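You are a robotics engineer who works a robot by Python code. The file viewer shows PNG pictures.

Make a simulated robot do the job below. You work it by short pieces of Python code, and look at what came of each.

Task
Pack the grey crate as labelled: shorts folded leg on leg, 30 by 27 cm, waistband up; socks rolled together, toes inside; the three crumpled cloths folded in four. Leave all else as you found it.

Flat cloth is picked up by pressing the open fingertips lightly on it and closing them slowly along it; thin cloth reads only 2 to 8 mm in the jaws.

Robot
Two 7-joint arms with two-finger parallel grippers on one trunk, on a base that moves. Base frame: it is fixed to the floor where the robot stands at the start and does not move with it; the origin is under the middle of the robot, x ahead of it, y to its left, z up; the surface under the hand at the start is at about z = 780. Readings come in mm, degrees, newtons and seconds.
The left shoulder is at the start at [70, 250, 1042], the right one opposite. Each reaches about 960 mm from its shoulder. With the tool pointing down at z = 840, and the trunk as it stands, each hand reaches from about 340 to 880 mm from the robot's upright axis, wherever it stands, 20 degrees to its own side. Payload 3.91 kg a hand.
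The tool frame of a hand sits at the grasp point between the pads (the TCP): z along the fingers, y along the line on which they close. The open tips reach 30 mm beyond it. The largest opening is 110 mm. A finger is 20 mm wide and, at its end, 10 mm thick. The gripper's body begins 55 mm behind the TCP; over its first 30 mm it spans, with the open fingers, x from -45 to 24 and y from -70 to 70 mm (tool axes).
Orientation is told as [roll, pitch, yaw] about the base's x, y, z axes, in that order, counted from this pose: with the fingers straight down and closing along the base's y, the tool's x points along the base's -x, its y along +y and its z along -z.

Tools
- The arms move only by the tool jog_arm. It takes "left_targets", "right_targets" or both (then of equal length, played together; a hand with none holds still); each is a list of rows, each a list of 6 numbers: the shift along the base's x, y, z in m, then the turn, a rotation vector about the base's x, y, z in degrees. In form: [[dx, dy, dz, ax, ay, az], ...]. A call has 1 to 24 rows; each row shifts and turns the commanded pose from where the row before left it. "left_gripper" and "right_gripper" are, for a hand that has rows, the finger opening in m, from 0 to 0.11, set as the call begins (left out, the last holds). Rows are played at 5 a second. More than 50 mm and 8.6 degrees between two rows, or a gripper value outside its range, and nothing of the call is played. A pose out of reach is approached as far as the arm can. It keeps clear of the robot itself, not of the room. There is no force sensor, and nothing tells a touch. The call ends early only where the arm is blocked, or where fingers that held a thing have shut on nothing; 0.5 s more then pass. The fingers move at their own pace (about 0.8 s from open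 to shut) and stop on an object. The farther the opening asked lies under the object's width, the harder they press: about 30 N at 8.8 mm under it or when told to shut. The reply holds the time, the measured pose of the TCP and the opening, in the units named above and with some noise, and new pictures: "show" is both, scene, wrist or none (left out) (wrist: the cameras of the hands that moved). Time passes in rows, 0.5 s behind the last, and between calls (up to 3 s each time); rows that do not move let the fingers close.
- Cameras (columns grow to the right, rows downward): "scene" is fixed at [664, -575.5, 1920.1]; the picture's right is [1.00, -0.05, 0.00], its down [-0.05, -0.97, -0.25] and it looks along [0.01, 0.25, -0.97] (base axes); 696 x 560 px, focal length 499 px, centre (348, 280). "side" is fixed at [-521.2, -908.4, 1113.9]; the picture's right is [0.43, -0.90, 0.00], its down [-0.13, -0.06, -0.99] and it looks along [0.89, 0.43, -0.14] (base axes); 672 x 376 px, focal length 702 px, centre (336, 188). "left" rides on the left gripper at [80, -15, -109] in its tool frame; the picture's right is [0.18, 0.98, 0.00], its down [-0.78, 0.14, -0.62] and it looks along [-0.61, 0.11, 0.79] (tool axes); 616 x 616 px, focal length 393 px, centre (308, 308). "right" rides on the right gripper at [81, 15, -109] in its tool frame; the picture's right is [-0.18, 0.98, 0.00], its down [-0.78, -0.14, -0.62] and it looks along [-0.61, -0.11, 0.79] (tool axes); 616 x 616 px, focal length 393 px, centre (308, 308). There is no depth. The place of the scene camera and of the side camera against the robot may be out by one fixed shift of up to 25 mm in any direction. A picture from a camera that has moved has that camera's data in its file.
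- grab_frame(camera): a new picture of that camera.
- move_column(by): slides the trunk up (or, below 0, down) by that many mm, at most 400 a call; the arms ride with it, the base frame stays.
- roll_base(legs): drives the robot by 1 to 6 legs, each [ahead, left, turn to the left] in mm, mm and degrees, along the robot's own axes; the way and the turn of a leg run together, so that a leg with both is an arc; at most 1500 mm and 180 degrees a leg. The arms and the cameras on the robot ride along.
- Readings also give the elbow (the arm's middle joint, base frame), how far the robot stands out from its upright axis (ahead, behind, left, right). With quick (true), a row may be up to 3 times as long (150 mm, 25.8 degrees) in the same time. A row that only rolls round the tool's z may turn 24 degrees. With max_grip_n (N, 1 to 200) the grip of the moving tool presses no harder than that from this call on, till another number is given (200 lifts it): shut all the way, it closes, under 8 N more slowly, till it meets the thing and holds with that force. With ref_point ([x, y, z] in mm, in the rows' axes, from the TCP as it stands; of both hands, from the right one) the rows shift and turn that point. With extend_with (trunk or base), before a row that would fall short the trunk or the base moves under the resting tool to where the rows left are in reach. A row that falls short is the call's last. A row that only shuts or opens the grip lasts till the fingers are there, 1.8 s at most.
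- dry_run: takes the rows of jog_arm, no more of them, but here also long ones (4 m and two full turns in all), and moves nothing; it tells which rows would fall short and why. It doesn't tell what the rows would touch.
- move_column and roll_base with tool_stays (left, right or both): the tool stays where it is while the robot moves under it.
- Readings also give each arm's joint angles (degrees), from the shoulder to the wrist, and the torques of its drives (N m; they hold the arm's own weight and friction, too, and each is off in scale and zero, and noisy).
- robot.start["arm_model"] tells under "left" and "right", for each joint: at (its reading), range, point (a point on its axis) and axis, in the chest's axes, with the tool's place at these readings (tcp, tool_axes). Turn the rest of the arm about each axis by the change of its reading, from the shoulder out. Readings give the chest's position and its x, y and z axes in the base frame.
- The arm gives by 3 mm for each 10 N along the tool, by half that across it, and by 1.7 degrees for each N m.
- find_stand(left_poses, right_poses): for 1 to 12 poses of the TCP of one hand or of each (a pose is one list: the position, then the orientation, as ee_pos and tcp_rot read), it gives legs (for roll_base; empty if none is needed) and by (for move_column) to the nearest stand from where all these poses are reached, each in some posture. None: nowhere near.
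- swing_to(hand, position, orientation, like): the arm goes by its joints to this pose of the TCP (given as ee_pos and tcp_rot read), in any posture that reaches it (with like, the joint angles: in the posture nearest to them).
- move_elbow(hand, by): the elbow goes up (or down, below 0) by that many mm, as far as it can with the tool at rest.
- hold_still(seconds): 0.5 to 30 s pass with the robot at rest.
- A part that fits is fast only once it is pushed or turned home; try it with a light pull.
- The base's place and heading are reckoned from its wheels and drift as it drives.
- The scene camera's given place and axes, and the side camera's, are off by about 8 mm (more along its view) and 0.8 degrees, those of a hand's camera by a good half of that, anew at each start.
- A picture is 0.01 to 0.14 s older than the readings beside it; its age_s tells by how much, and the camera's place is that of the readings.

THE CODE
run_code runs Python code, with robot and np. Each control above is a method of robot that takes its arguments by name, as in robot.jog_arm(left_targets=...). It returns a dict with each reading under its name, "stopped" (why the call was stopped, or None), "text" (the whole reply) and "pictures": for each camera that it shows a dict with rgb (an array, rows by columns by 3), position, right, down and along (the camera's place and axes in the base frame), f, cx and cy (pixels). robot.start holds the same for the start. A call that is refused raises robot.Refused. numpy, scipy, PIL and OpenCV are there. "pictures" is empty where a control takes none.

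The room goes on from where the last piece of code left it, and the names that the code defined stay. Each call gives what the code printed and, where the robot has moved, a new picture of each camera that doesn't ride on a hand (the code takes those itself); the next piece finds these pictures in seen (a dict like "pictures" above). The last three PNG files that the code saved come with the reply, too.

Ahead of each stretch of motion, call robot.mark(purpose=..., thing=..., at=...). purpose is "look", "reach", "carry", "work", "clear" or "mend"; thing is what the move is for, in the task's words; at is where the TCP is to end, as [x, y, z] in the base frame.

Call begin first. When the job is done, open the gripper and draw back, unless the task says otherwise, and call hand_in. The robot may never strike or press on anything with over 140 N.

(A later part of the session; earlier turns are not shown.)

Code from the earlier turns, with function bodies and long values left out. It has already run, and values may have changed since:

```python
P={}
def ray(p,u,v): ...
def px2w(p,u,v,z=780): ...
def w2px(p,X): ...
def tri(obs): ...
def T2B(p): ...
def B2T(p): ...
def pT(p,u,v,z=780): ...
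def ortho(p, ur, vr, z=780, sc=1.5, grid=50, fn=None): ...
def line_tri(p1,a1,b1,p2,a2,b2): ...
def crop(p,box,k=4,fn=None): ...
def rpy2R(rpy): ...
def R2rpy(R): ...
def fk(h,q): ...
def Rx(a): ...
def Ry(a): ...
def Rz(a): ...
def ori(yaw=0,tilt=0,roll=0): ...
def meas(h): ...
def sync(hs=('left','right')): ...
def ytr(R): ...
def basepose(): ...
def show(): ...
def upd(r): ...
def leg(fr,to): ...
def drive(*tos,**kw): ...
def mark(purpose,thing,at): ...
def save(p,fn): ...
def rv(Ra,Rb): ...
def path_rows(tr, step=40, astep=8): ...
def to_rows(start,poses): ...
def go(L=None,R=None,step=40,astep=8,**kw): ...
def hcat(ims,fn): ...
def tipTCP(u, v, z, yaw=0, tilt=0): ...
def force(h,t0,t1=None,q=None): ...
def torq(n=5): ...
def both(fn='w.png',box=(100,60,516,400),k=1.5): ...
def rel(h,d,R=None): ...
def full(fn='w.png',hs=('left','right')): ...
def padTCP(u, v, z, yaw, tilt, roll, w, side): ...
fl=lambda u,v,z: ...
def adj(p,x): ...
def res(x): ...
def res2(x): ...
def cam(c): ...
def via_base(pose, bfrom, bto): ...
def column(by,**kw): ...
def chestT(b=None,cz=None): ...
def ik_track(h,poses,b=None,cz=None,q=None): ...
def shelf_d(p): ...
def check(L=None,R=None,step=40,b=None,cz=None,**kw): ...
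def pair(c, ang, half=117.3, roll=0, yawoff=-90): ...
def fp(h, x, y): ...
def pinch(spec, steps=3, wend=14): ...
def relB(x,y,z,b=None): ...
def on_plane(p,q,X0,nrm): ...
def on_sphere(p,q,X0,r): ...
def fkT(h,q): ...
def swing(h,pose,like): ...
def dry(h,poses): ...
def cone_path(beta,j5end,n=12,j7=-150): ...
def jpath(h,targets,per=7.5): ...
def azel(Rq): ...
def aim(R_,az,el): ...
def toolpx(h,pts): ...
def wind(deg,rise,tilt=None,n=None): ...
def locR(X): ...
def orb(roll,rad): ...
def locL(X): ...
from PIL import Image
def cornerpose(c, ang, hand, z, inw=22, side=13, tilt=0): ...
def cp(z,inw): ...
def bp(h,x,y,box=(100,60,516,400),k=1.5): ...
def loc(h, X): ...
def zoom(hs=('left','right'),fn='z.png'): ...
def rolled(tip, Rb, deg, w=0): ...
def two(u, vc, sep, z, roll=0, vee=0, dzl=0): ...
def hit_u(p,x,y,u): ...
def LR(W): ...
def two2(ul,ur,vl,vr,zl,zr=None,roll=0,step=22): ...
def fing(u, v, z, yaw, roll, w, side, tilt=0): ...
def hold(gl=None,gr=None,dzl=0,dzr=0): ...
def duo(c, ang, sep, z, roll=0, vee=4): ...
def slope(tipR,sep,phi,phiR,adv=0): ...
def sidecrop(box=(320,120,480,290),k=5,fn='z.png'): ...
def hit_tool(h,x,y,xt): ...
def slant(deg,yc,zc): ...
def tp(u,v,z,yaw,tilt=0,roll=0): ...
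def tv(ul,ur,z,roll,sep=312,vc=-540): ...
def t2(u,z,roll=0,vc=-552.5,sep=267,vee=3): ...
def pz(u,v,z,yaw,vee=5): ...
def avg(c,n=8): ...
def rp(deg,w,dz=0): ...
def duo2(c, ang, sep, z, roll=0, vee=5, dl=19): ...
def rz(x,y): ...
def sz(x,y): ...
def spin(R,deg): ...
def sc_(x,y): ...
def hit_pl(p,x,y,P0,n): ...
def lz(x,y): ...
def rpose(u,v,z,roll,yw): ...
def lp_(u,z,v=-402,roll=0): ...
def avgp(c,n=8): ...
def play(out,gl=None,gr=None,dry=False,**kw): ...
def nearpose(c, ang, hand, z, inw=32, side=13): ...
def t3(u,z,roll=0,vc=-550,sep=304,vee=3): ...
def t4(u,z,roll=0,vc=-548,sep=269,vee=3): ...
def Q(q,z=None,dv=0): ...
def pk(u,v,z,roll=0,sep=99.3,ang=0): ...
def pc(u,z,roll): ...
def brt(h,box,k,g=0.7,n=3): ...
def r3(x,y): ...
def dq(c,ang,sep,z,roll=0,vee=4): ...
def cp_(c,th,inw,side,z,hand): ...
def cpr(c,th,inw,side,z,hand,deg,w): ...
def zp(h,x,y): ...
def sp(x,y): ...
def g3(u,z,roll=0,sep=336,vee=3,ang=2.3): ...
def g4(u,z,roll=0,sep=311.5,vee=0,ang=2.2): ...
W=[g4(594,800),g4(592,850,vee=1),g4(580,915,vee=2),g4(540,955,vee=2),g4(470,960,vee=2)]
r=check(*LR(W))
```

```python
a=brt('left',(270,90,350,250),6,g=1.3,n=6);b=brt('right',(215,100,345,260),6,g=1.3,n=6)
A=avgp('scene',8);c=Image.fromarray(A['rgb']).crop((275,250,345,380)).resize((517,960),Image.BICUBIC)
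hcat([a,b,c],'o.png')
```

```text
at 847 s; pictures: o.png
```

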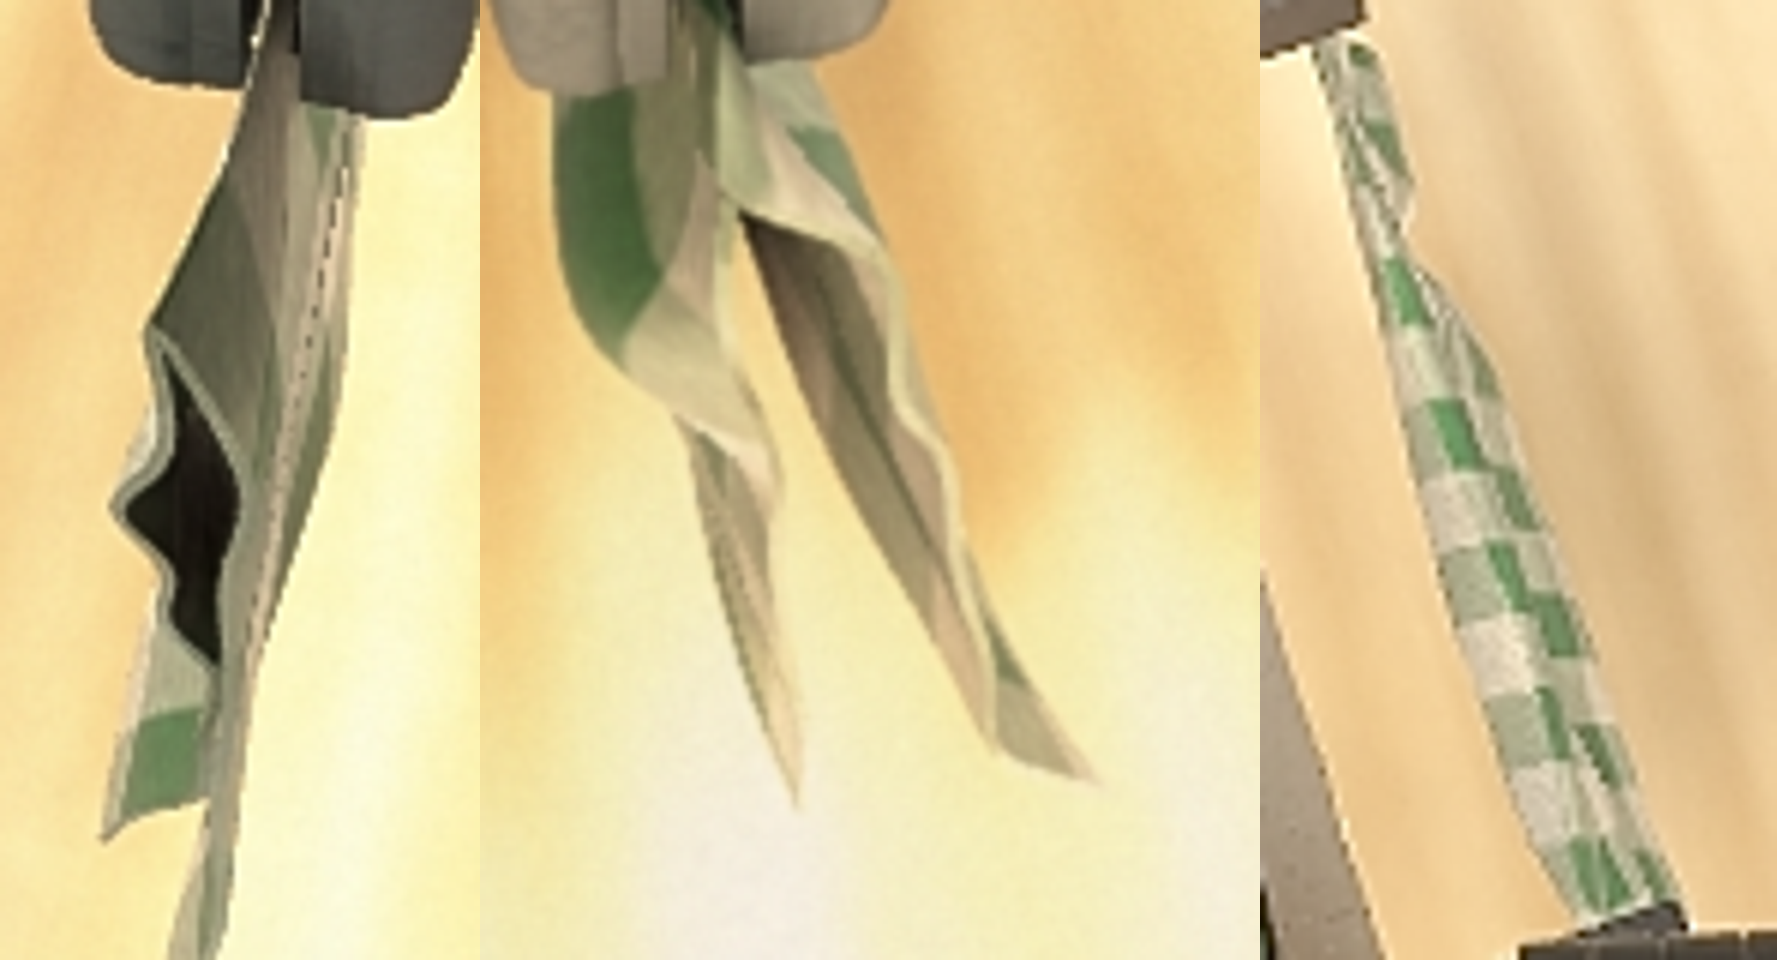

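```python
B=avgp('side',10);Image.fromarray(B['rgb']).crop((435,170,480,270)).resize((540,1200),Image.BICUBIC).save('z.png')
def rr(x,y): return 345-(x-480)/6-.5,260-y/6-.5
def ll(x,y): return 350-x/6-.5,250-y/6-.5
for nm,q in(('near hem',(797,805)),('crease',(995,745)),('tip',(1100,780))):
    print(nm,[pT(P['right'],*rr(*q),z).round() for z in(825,840,855,870)])
    print('   side px',[((w2px(P['side'],px2w(P['right'],*rr(*q),z))+.5-[435,170])*12).round() for z in(825,840,855,870)])
```

```text
near hem [array([ 482., -722.,  825.]), array([ 481., -726.,  840.]), array([ 481., -730.,  855.]), array([ 480., -734.,  870.])]
   side px [array([ 198., 1102.]), array([ 226., 1004.]), array([255., 906.]), array([284., 807.])]
crease [array([ 505., -719.,  825.]), array([ 503., -723.,  840.]), array([ 501., -727.,  855.]), array([ 498., -731.,  870.])]
   side px [array([ 176., 1065.]), array([205., 971.]), array([234., 876.]), array([264., 781.])]
tip [array([ 515., -724.,  825.]), array([ 513., -728.,  840.]), array([ 510., -732.,  855.]), array([ 507., -736.,  870.])]
   side px [array([ 210., 1050.]), array([237., 957.]), array([265., 864.]), array([292., 769.])]
at 847 s; pictures: z.png
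```

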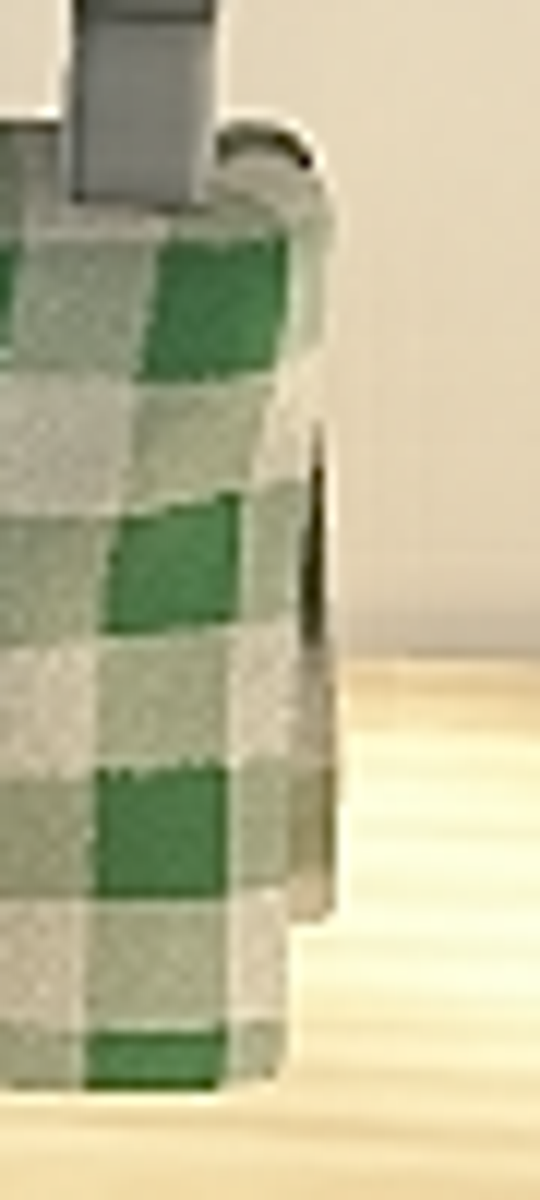

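```python
W=[g4(400,955,vee=2),g4(368,930,vee=2),g4(364,880,vee=2),g4(366,826,vee=2),g4(390,820,vee=2),g4(412,820,vee=2)]
r=check(*LR(W));print(r['text'][:200])
if r['text'].startswith('every'):
    go(*LR(W),step=22)
show();full('w.png');sidecrop((335,240,505,370),6)
```

```text
left n 10 ikerr 0 shelf: elb 311 wr 324 cam 358 | elb vmin -78 zmin 1239 cam zmin 956 end [ 431.  -78. 1248.] | lim [ 66.  53.  17.   8.  78.  52. 153.] q [  90.   30. -130.  121.   66.  -55.   11.]
right n 10 ikerr 0 shelf: elb 348 wr 312 cam 342 | elb vmin -1042 zmin 1250 cam zmin 956 end [  394. -1010.  1256.] | lim [ 63.  63.  14.   7.  78.  52. 160.] q [  91.   40. -132.  122.   67.  -53.   -3.]
dry 10 every row is in reach
every row is in reach
t 851.2 base [   7.2 -516.1   -0.1] chest z 1260.7 stopped None
left [ 406.2 -387.9  850.2] [-87.8   2.2   0. ] w 2.2 err [0.2 2.4 0.2] elb [ 421.  -62. 1231.] q [87, 33, -126, 122, 65, -58, 9]
right [ 418.  -702.6  851.1] [92.4  1.9  0. ] w 2.9 err [-0.   1.1  1.1] elb [  381. -1027.  1230.] q [86, 43, -125, 123, 65, -59, -5]
at 852 s; pictures: scene, side, w.png, z.png
```

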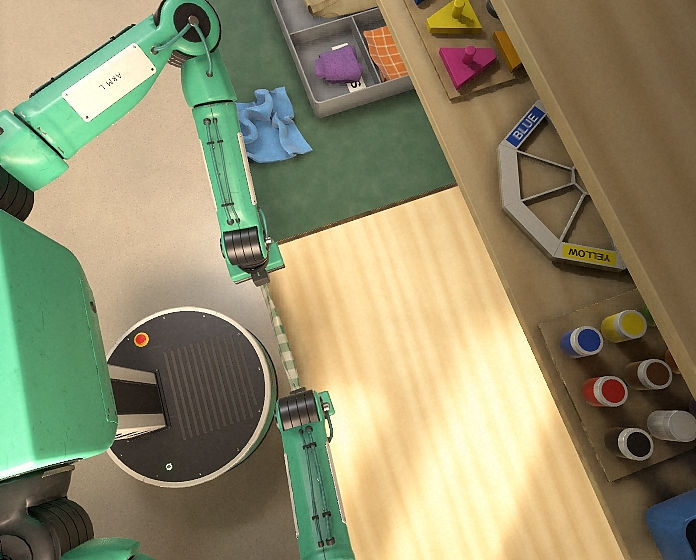

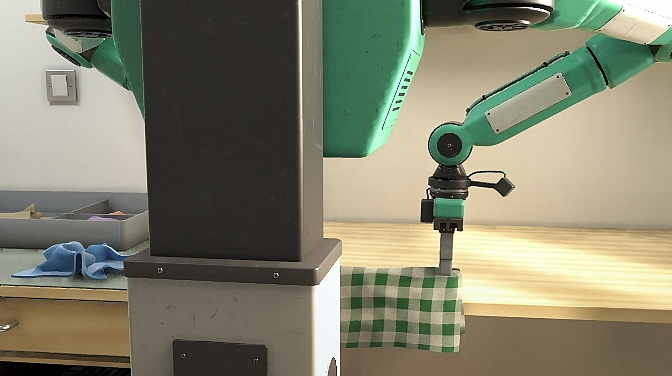

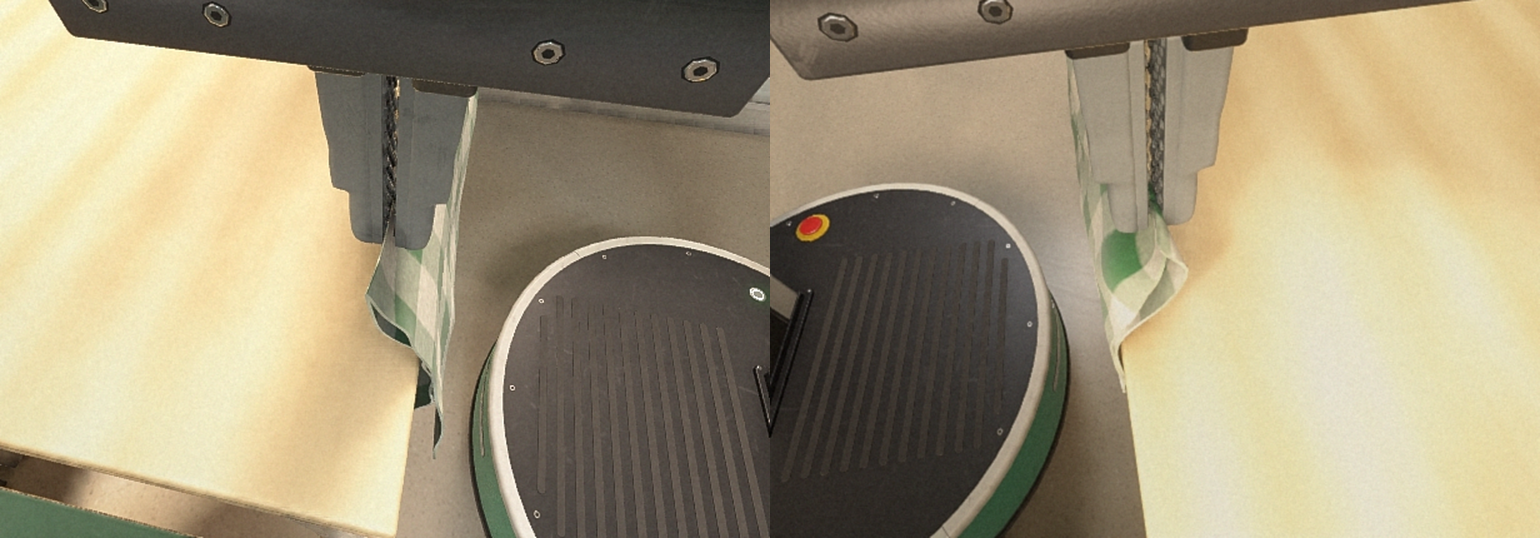

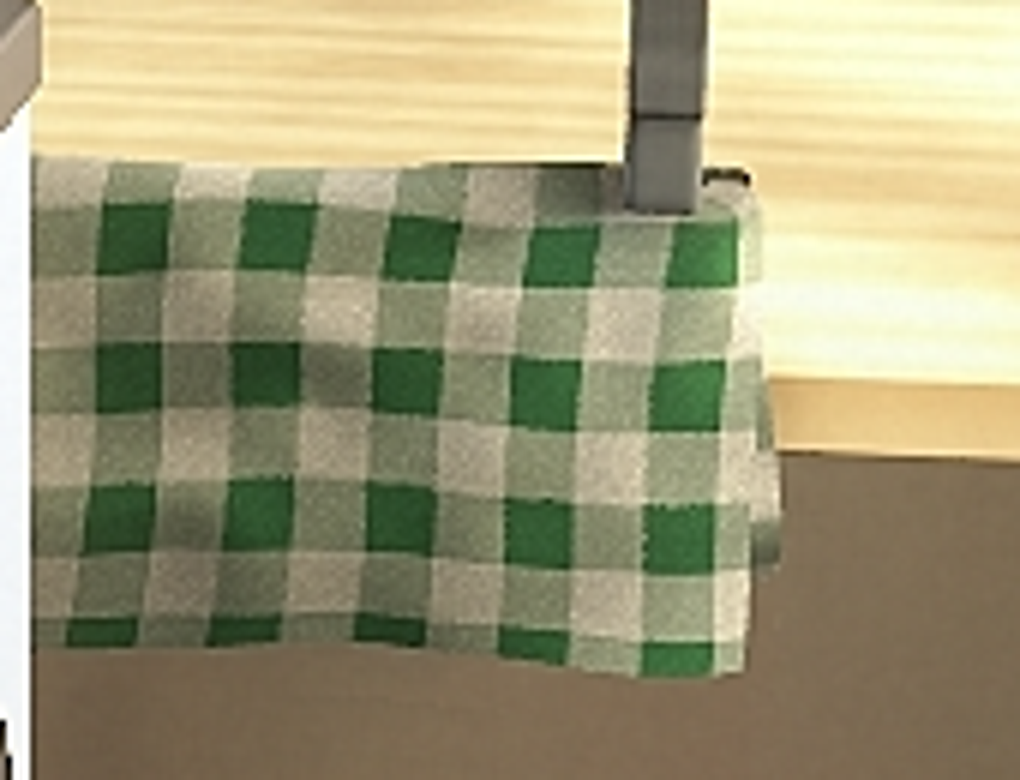

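```python
W=[g4(402,806,vee=2),g4(412,805,vee=2)]
W2=[g4(416,825,vee=2),g4(420,848,vee=2)]
go(*LR(W),step=10)
a=brt('left',(220,40,380,260),3,g=1.0,n=3);b=brt('right',(250,40,410,260),3,g=1.0,n=3);c=Image.fromarray(avgp('side',3)['rgb']).crop((420,260,490,370)).resize((420,660),Image.BICUBIC);hcat([a,b,c],'z0.png')
go(*LR(W2),step=8)
a=brt('left',(220,40,380,260),3,g=1.0,n=3);b=brt('right',(250,40,410,260),3,g=1.0,n=3);c=Image.fromarray(avgp('side',3)['rgb']).crop((420,250,490,360)).resize((420,660),Image.BICUBIC);hcat([a,b,c],'z1.png')
```

```text
at 857 s; pictures: scene, side, z0.png, z1.png
```

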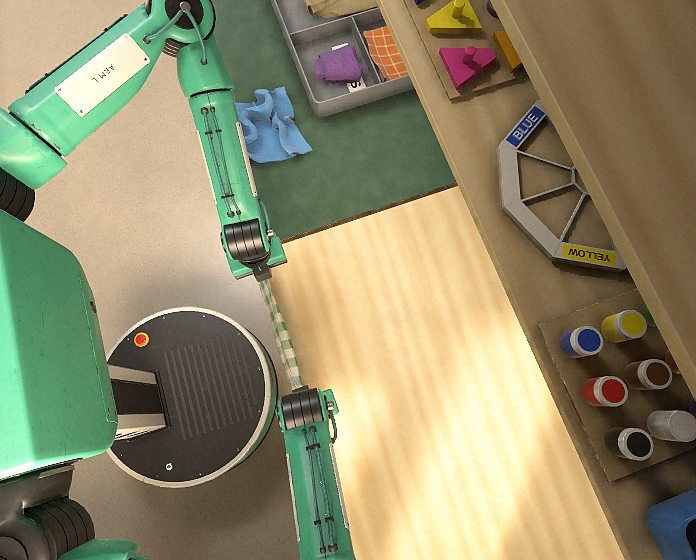

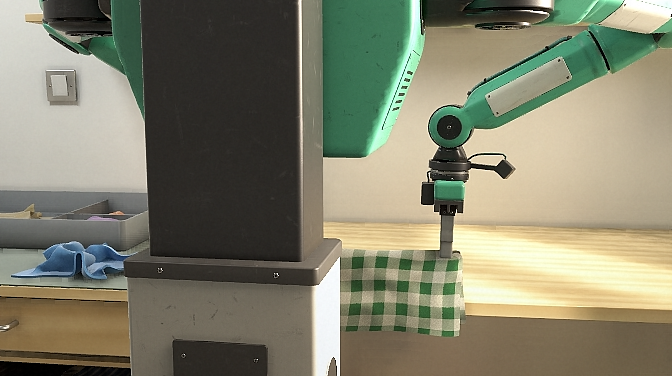

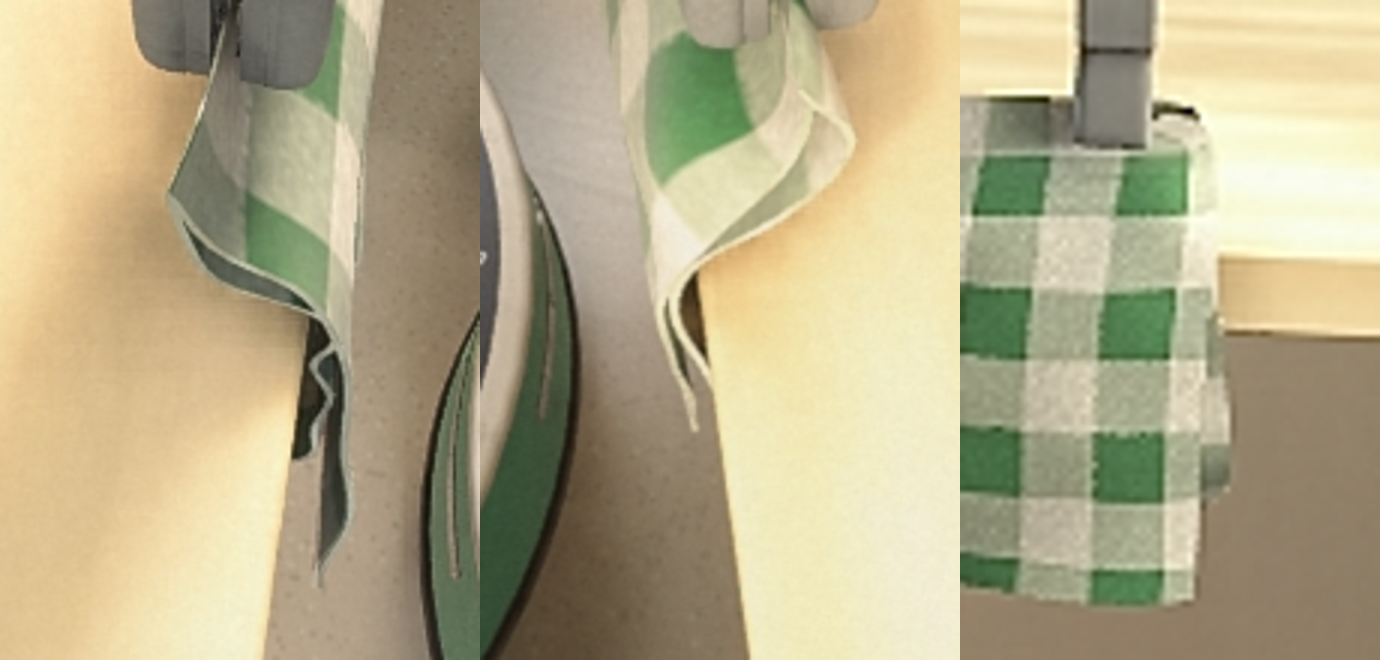

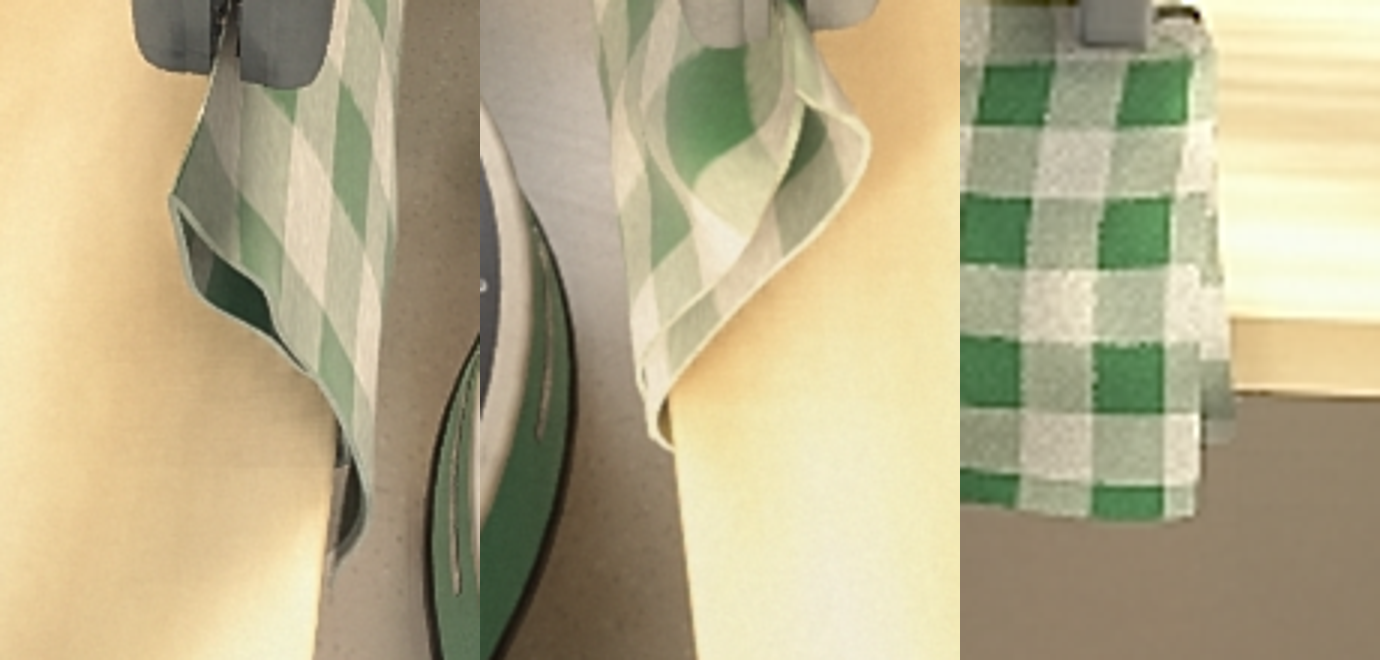

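```python
go(*LR([g4(423,866,vee=2),g4(426,882,vee=2)]),step=8)
a=brt('left',(220,40,380,260),3,g=1.0,n=3);b=brt('right',(250,40,410,260),3,g=1.0,n=3);c=Image.fromarray(avgp('side',3)['rgb']).crop((335,225,490,335)).resize((930,660),Image.BICUBIC);hcat([a,b,c],'z1.png')
```

```text
at 858 s; pictures: scene, side, z1.png
```

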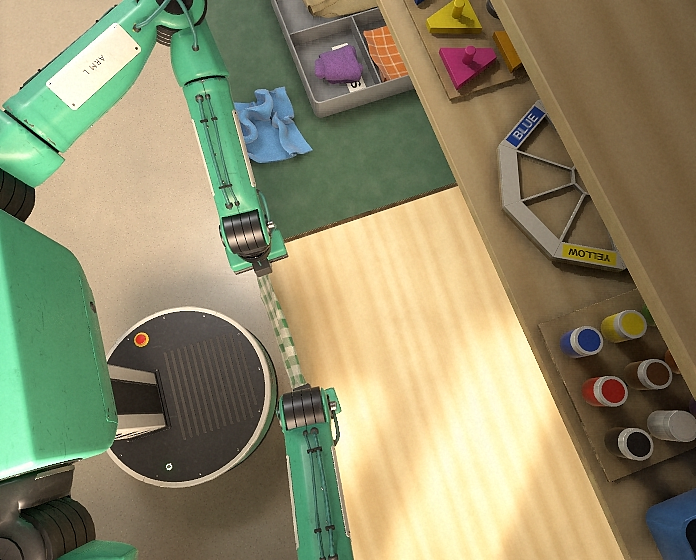

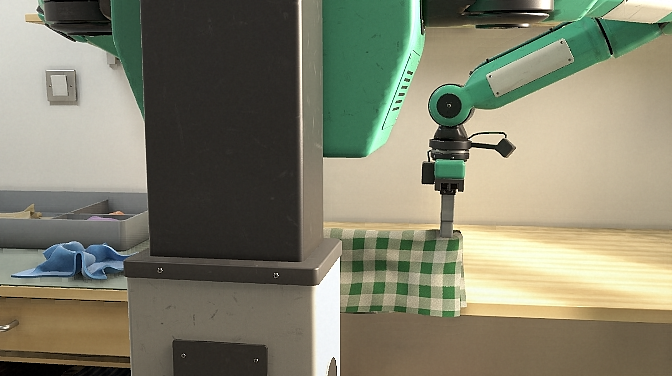

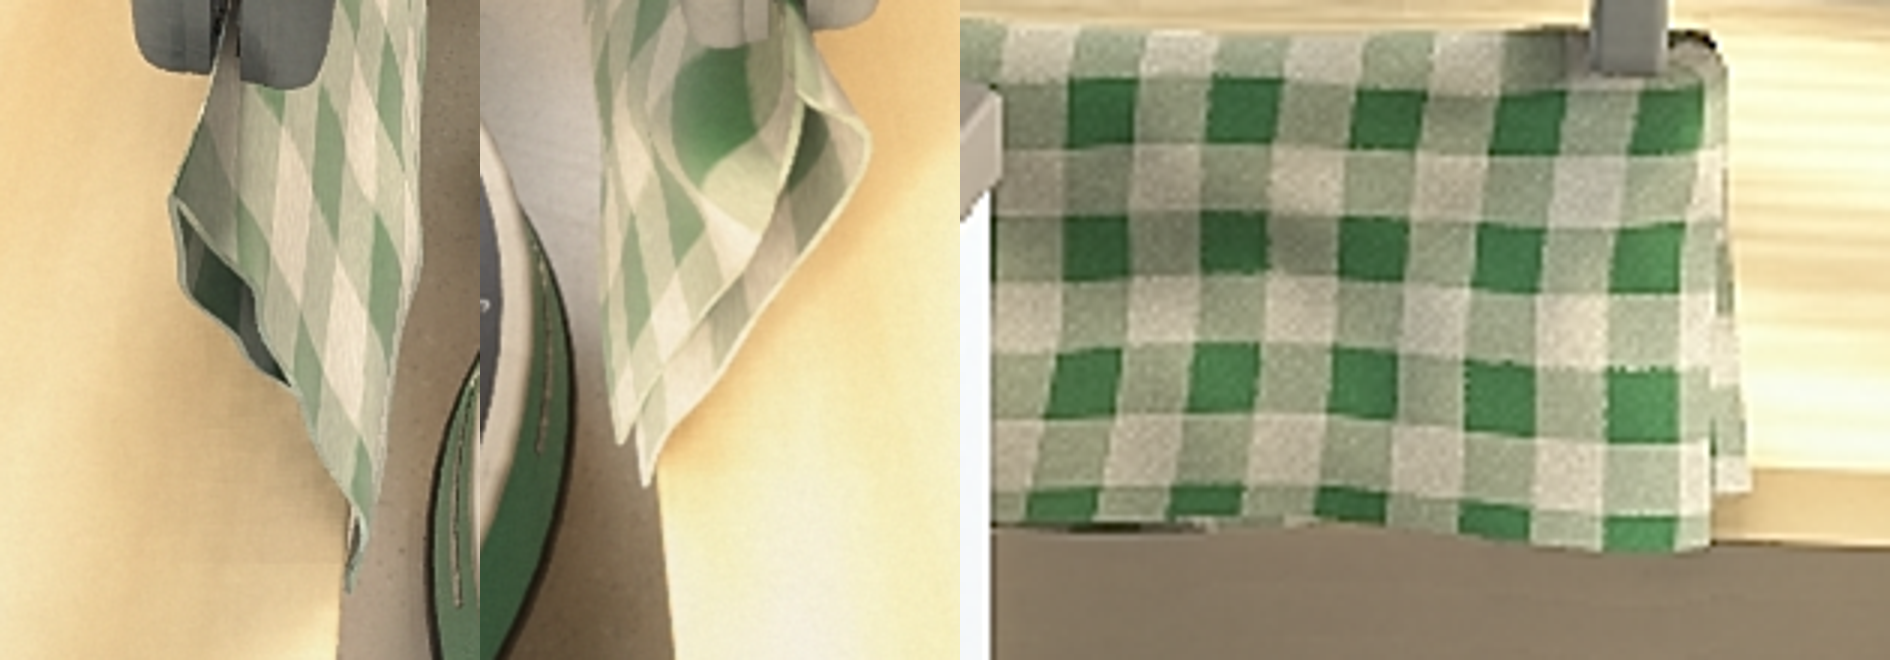

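```python
W=[g4(445,884,vee=2),g4(485,870,-4,vee=2),g4(545,830,-15,vee=2),g4(575,809,-24,vee=2),g4(602,792,-30,vee=2)]
r=check(*LR(W));print(r['text'][:200])
if r['text'].startswith('every'):
    mark('work','green checked cloth',[617,-540,818])
    go(*LR(W),step=18)
show();full('w.png')
ortho(avgp('scene',4),(400,680),(-790,-330),779,2.4,50,'o.png')
```

```text
left n 8 ikerr 0 shelf: elb 300 wr 262 cam 346 | elb vmin -171 zmin 1167 cam zmin 910 end [ 455. -171. 1167.] | lim [ 76.  39.  25.  22.  47.  34. 119.] q [  77.   16. -115.   57.  117.  -81.  -53.]
right n 8 ikerr 0 shelf: elb 306 wr 257 cam 337 | elb vmin -1032 zmin 1168 cam zmin 910 end [ 451. -876. 1168.] | lim [ 76.  41.  25.  22.  49.  31. 111.] q [  77.   18. -115.   55.  115.  -84.  -61.]
dry 8 every row is in reach
every row is in reach
t 861.9 base [   7.2 -516.1   -0.1] chest z 1260.8 stopped None
left [ 610.3 -380.8  818.2] [-86.8   1.6 -30. ] w 2.2 err [-0.7  1.6  0.2] elb [ 454. -163. 1170.] q [78, 18, -114, 60, 116, -81, -51]
right [ 621.9 -695.5  818.8] [91.3  1.8 29.7] w 2.9 err [-1.1  0.3  0.8] elb [ 450. -885. 1171.] q [78, 20, -114, 58, 114, -84, -59]
at 862 s; pictures: scene, side, w.png, o.png
```

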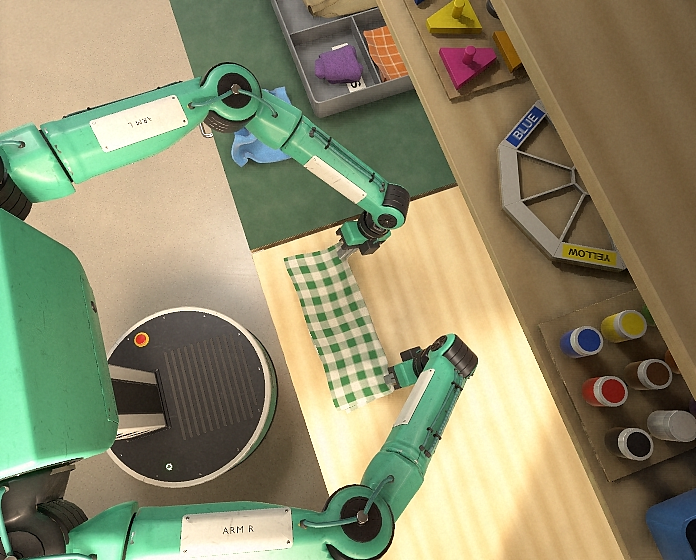

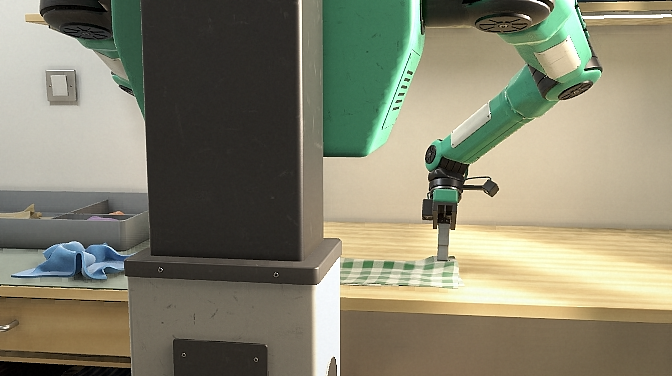

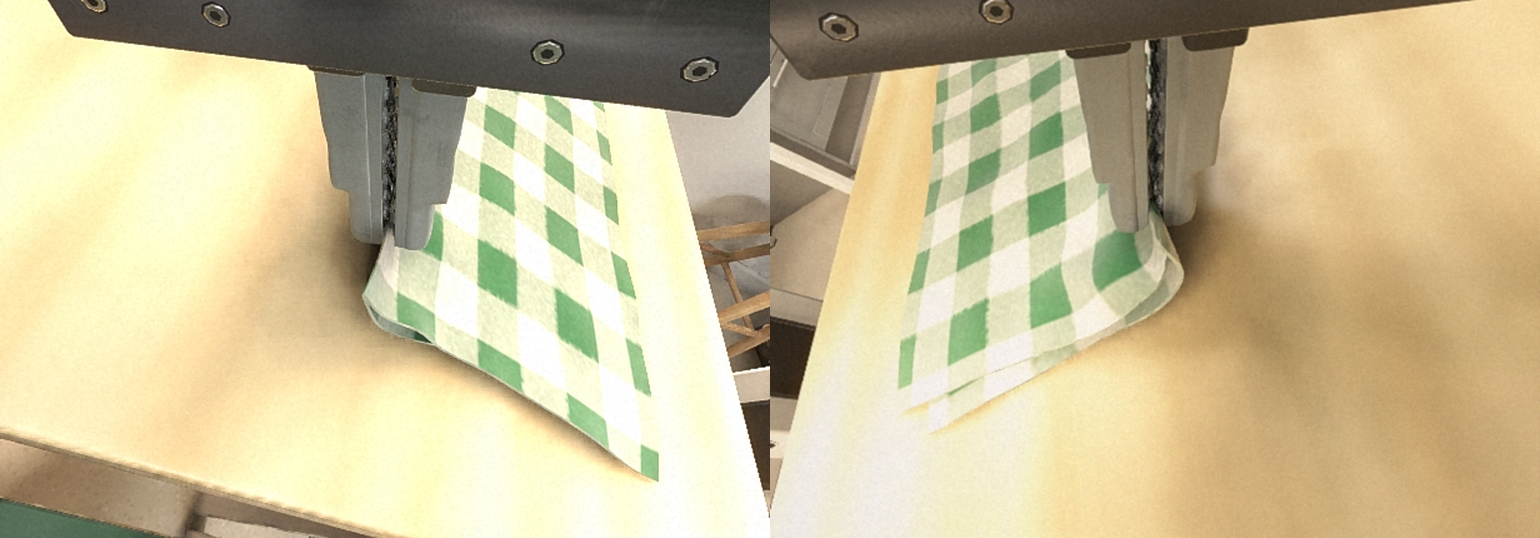

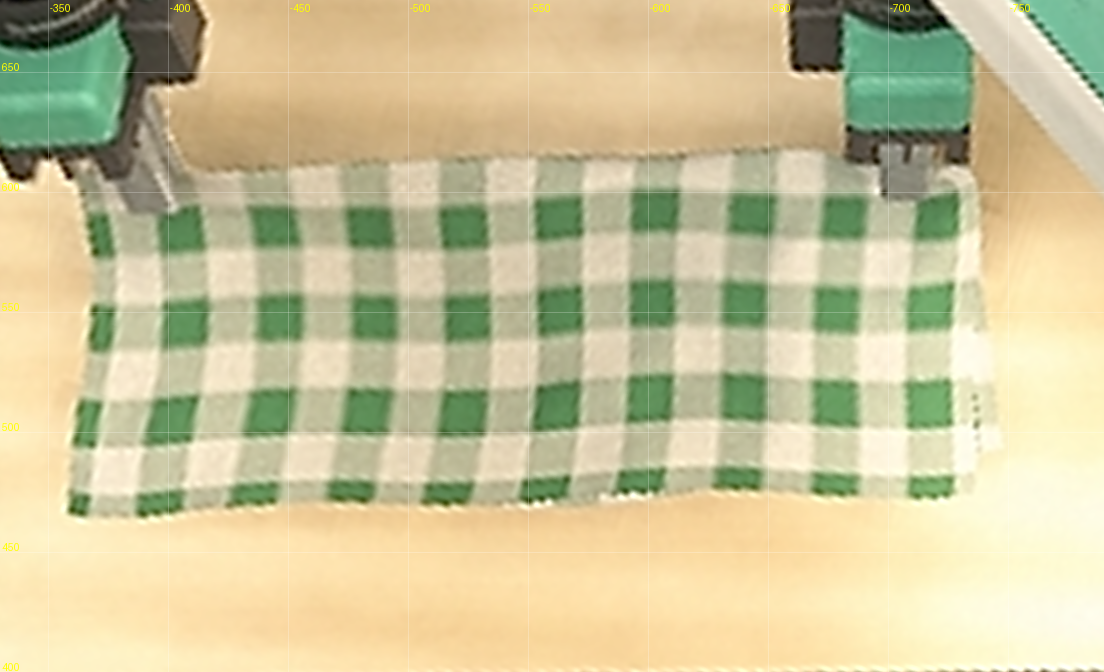

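```python
W=[g4(608,792,-30,vee=2),g4(626,800,-28,vee=2),g4(642,825,-20,vee=2),g4(640,860,-10,vee=2)]
r=check(*LR(W));print(r['text'][:200])
if r['text'].startswith('every'):
    mark('clear','green checked cloth',[645,-540,890])
    go(*LR(W),step=12,gl=14,gr=14)
show();full('w.png')
ortho(avgp('scene',6),(400,680),(-790,-330),779,2.4,50,'o.png')
```

```text
left n 5 ikerr 0 shelf: elb 289 wr 198 cam 282 | elb vmin -181 zmin 1164 cam zmin 910 end [ 452. -124. 1240.] | lim [ 82.  38.  31.  51.  47.  33. 118.] q [  88.   23. -116.   76.  105.  -68.  -40.]
right n 5 ikerr 0 shelf: elb 296 wr 194 cam 277 | elb vmin -930 zmin 1165 cam zmin 910 end [ 442. -930. 1237.] | lim [ 83.  40.  32.  48.  49.  30. 110.] q [  87.   27. -115.   74.  104.  -70.  -49.]
dry 5 every row is in reach
every row is in reach
t 865.0 base [   7.2 -516.1   -0.1] chest z 1261.2 stopped None
left [ 639.  -379.4  889.6] [-87.5   2.  -10.3] w 14.2 err [-0.2  1.9  0.1] elb [ 450. -118. 1241.] q [88, 24, -116, 78, 104, -68, -39]
right [ 650.  -694.1  889.8] [92.   2.2 10.2] w 13.9 err [-1.3  0.6  0.3] elb [ 440. -936. 1238.] q [88, 28, -114, 76, 103, -70, -48]
at 865 s; pictures: scene, side, w.png, o.png
```

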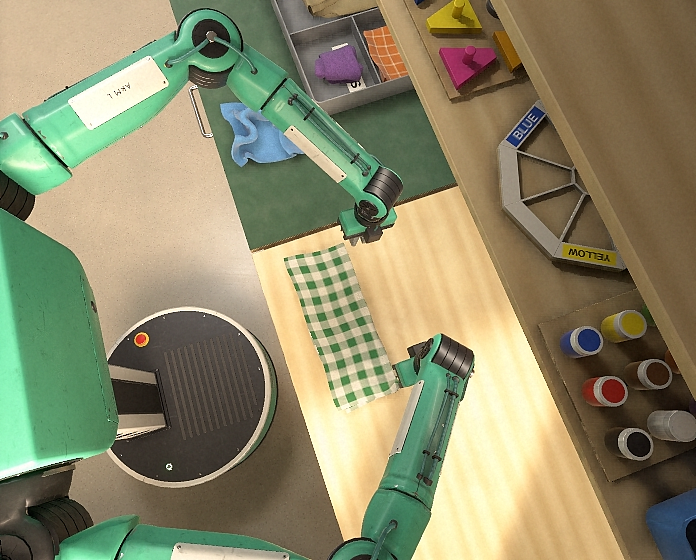

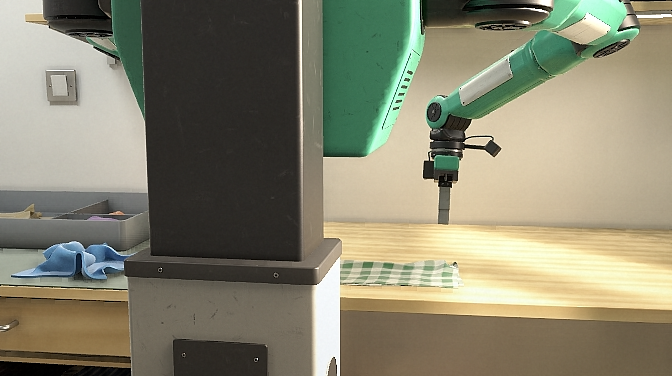

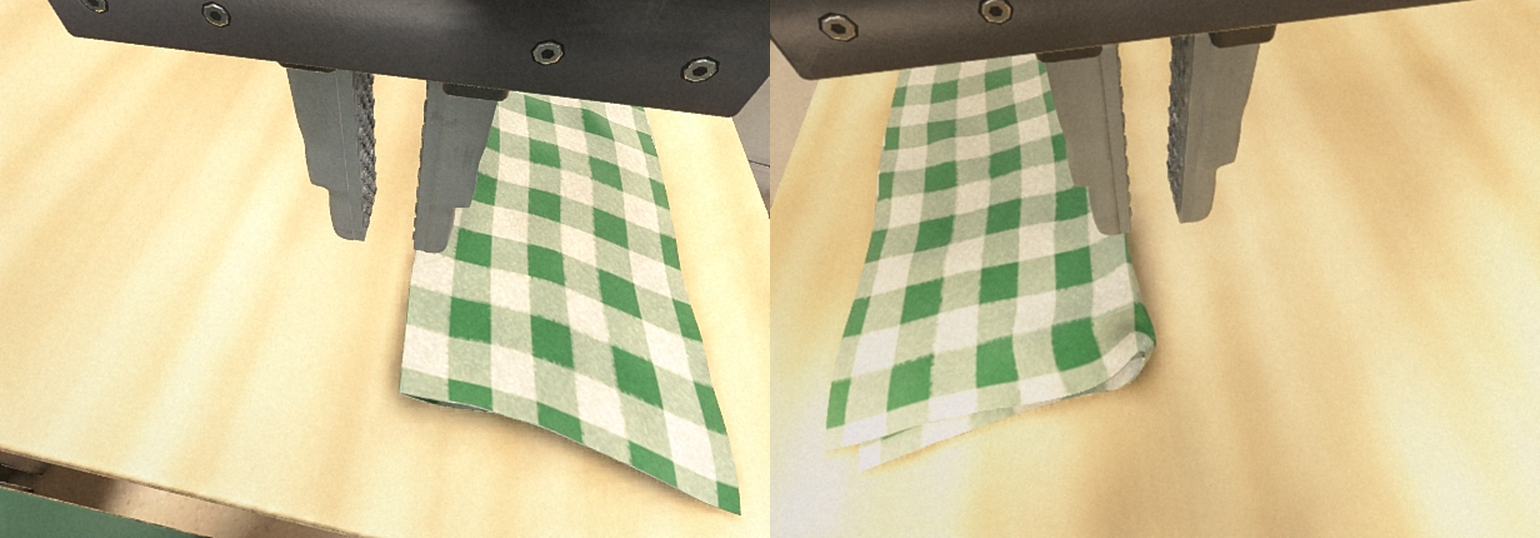

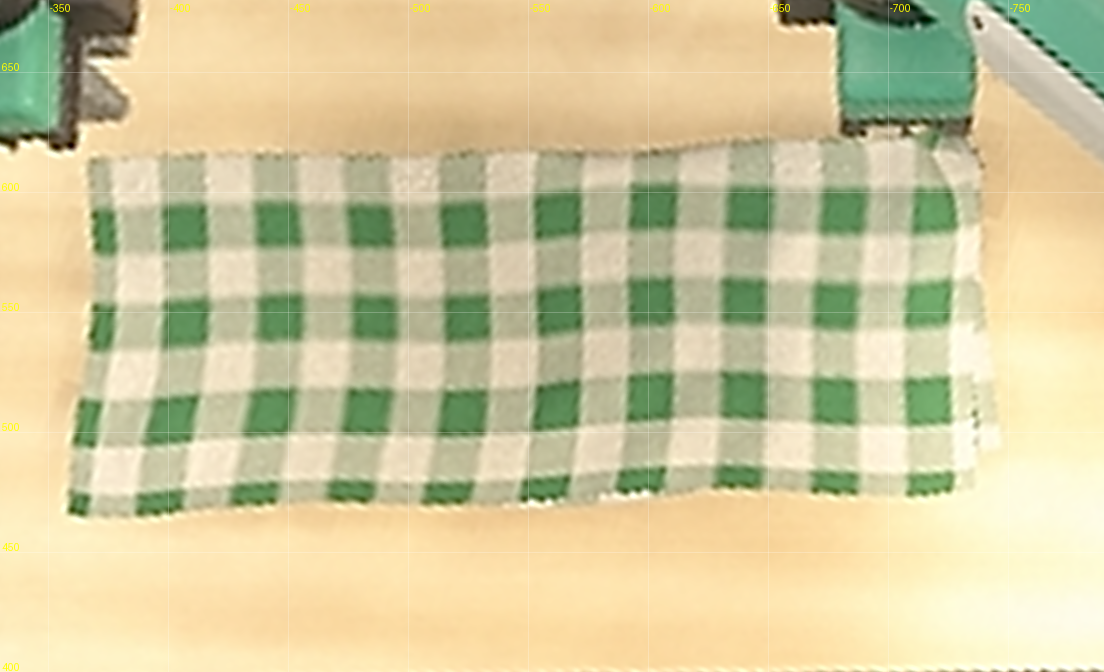

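```python
W=[duo((605,-540),-22,250,865,-3,3),duo((565,-540),-55,165,855,0,4),duo((545,-540),-82,110,835,0,5),duo((543,-540),-89,99.3,812,0,5)]
r=check(*LR(W));print(r['text'][:200])
if r['text'].startswith('every'):
    mark('reach','green checked cloth',[593,-540,808])
    go(*LR(W),step=35,gl=50,gr=50)
show();full('w.png')
pl=avgp('left',3);pr=avgp('right',3)
hcat([ortho(pl,(455,635),(-610,-470),781,5,10),ortho(pr,(455,635),(-610,-470),781,5,10)],'o.png')
```

```text
left n 14 ikerr 0 shelf: elb 274 wr 193 cam 267 | elb vmin -238 zmin 1196 cam zmin 943 end [ 472. -238. 1196.] | lim [82. 30. 32. 68. 61. 47. 59.] q [  81.    7. -114.   73.   94.  -66. -113.]
right n 14 ikerr 0 shelf: elb 286 wr 203 cam 286 | elb vmin -965 zmin 1204 cam zmin 943 end [ 460. -869. 1204.] | lim [78. 40. 27. 35. 63. 48. 80.] q [  83.   17. -118.  103.   70.  -63.   92.]
dry 14 every row is in reach
every row is in reach
t 868.4 base [   7.2 -516.1   -0.1] chest z 1260.9 stopped None
left [ 594.7 -537.9  841.3] [-179.1    5.2    0. ] w 50.2 err [-0.5  1.2 -0.6] elb [ 473. -233. 1197.] q [82, 8, -114, 75, 94, -66, -112]
right [ 488.5 -540.8  842.6] [1.2 5.  0. ] w 49.9 err [-2.2  0.1  0.7] elb [ 461. -868. 1207.] q [83, 17, -118, 104, 69, -63, 94]
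at 868 s; pictures: scene, side, w.png, o.png
```

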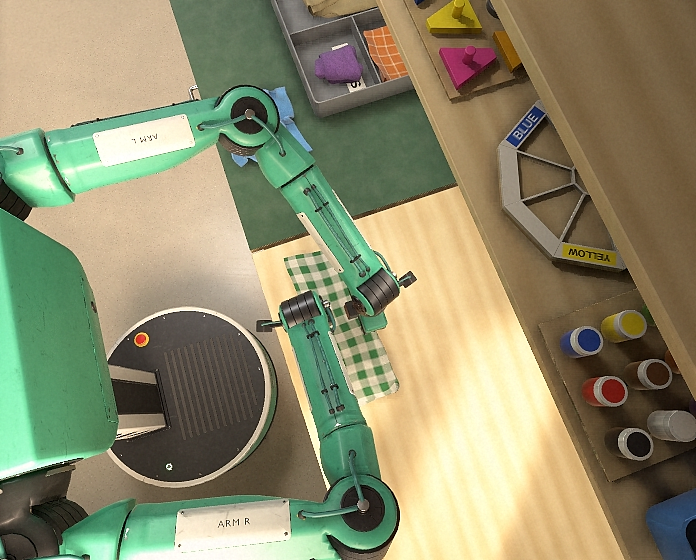

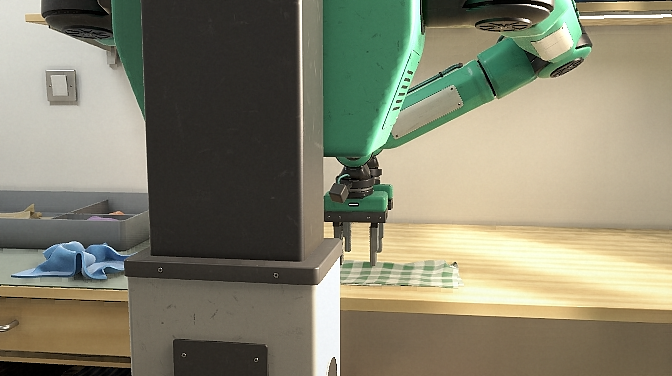

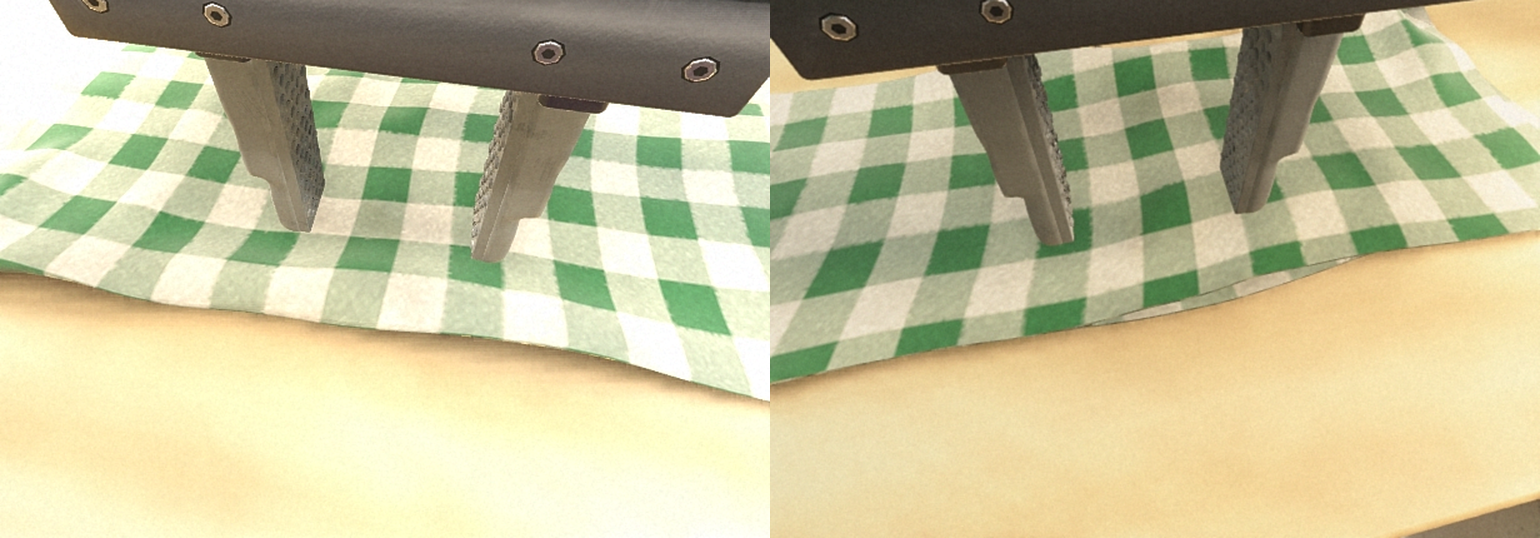

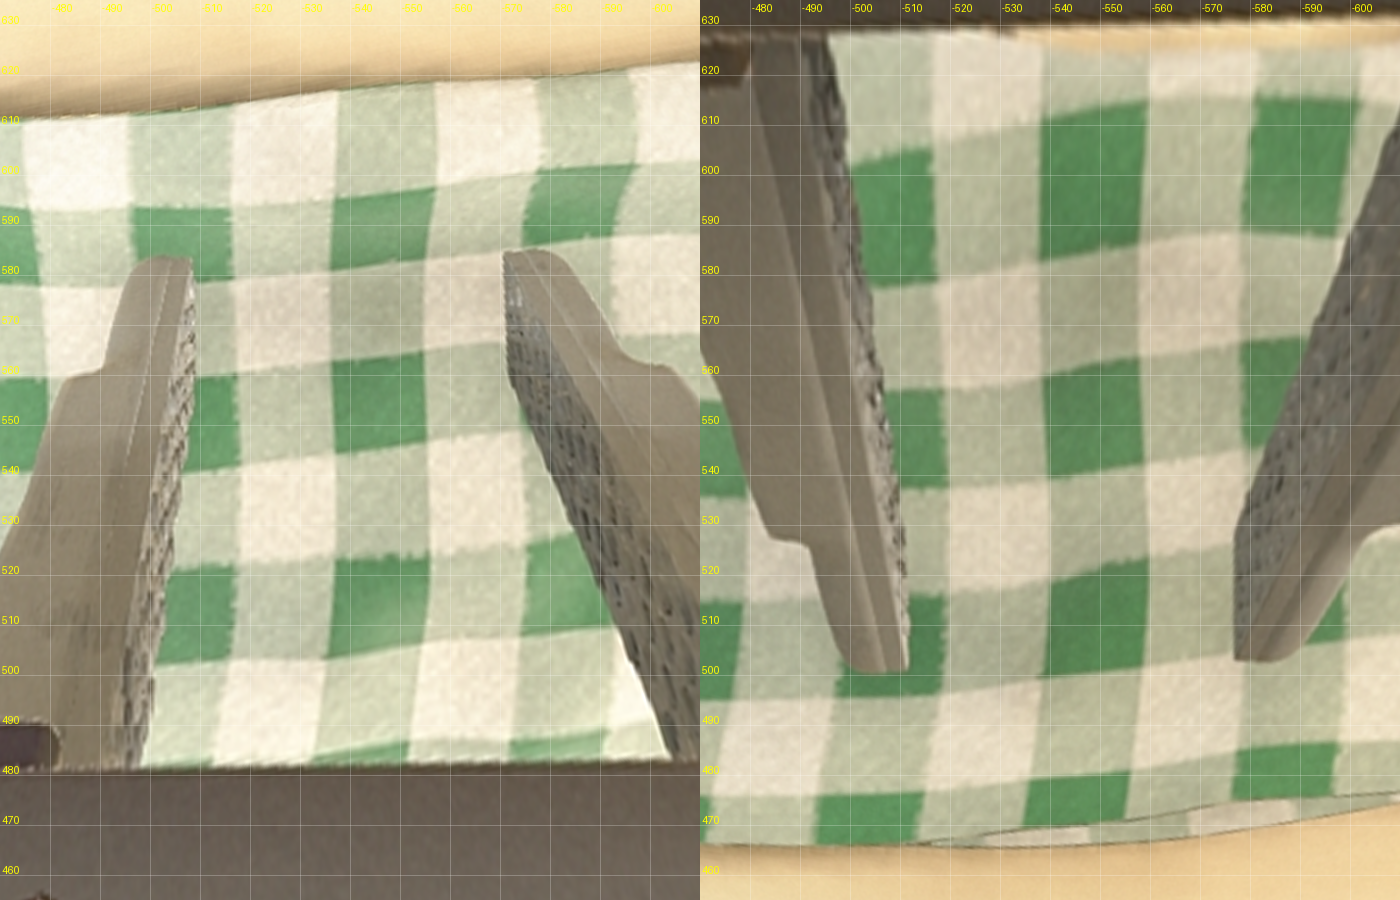

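```python
def gL(z,v=-538): return pz(592.5,v,z,-177.5)
def gR(z,v=-541): return pz(494.5,v,z,3)
go([gL(790),gL(778.3)],[gR(790),gR(779.4)],step=14)
show();zoom(fn='z0.png')
hold(38,38);zoom(fn='z1.png')
```

```text
t 869.5 base [   7.2 -516.1   -0.1] chest z 1261.1 stopped None
left [ 594.9 -536.4  809.8] [-177.7    5.2    0. ] w 50.2 err [-0.2  1.5  1.6] elb [ 470. -242. 1180.] q [80, 6, -116, 72, 93, -63, -112]
right [ 490.5 -540.7  811.9] [2.9 4.8 0.1] w 49.8 err [-1.4  0.4  2.6] elb [ 459. -864. 1187.] q [80, 16, -119, 101, 67, -61, 91]
at 875 s; pictures: scene, side, z0.png, z1.png
```

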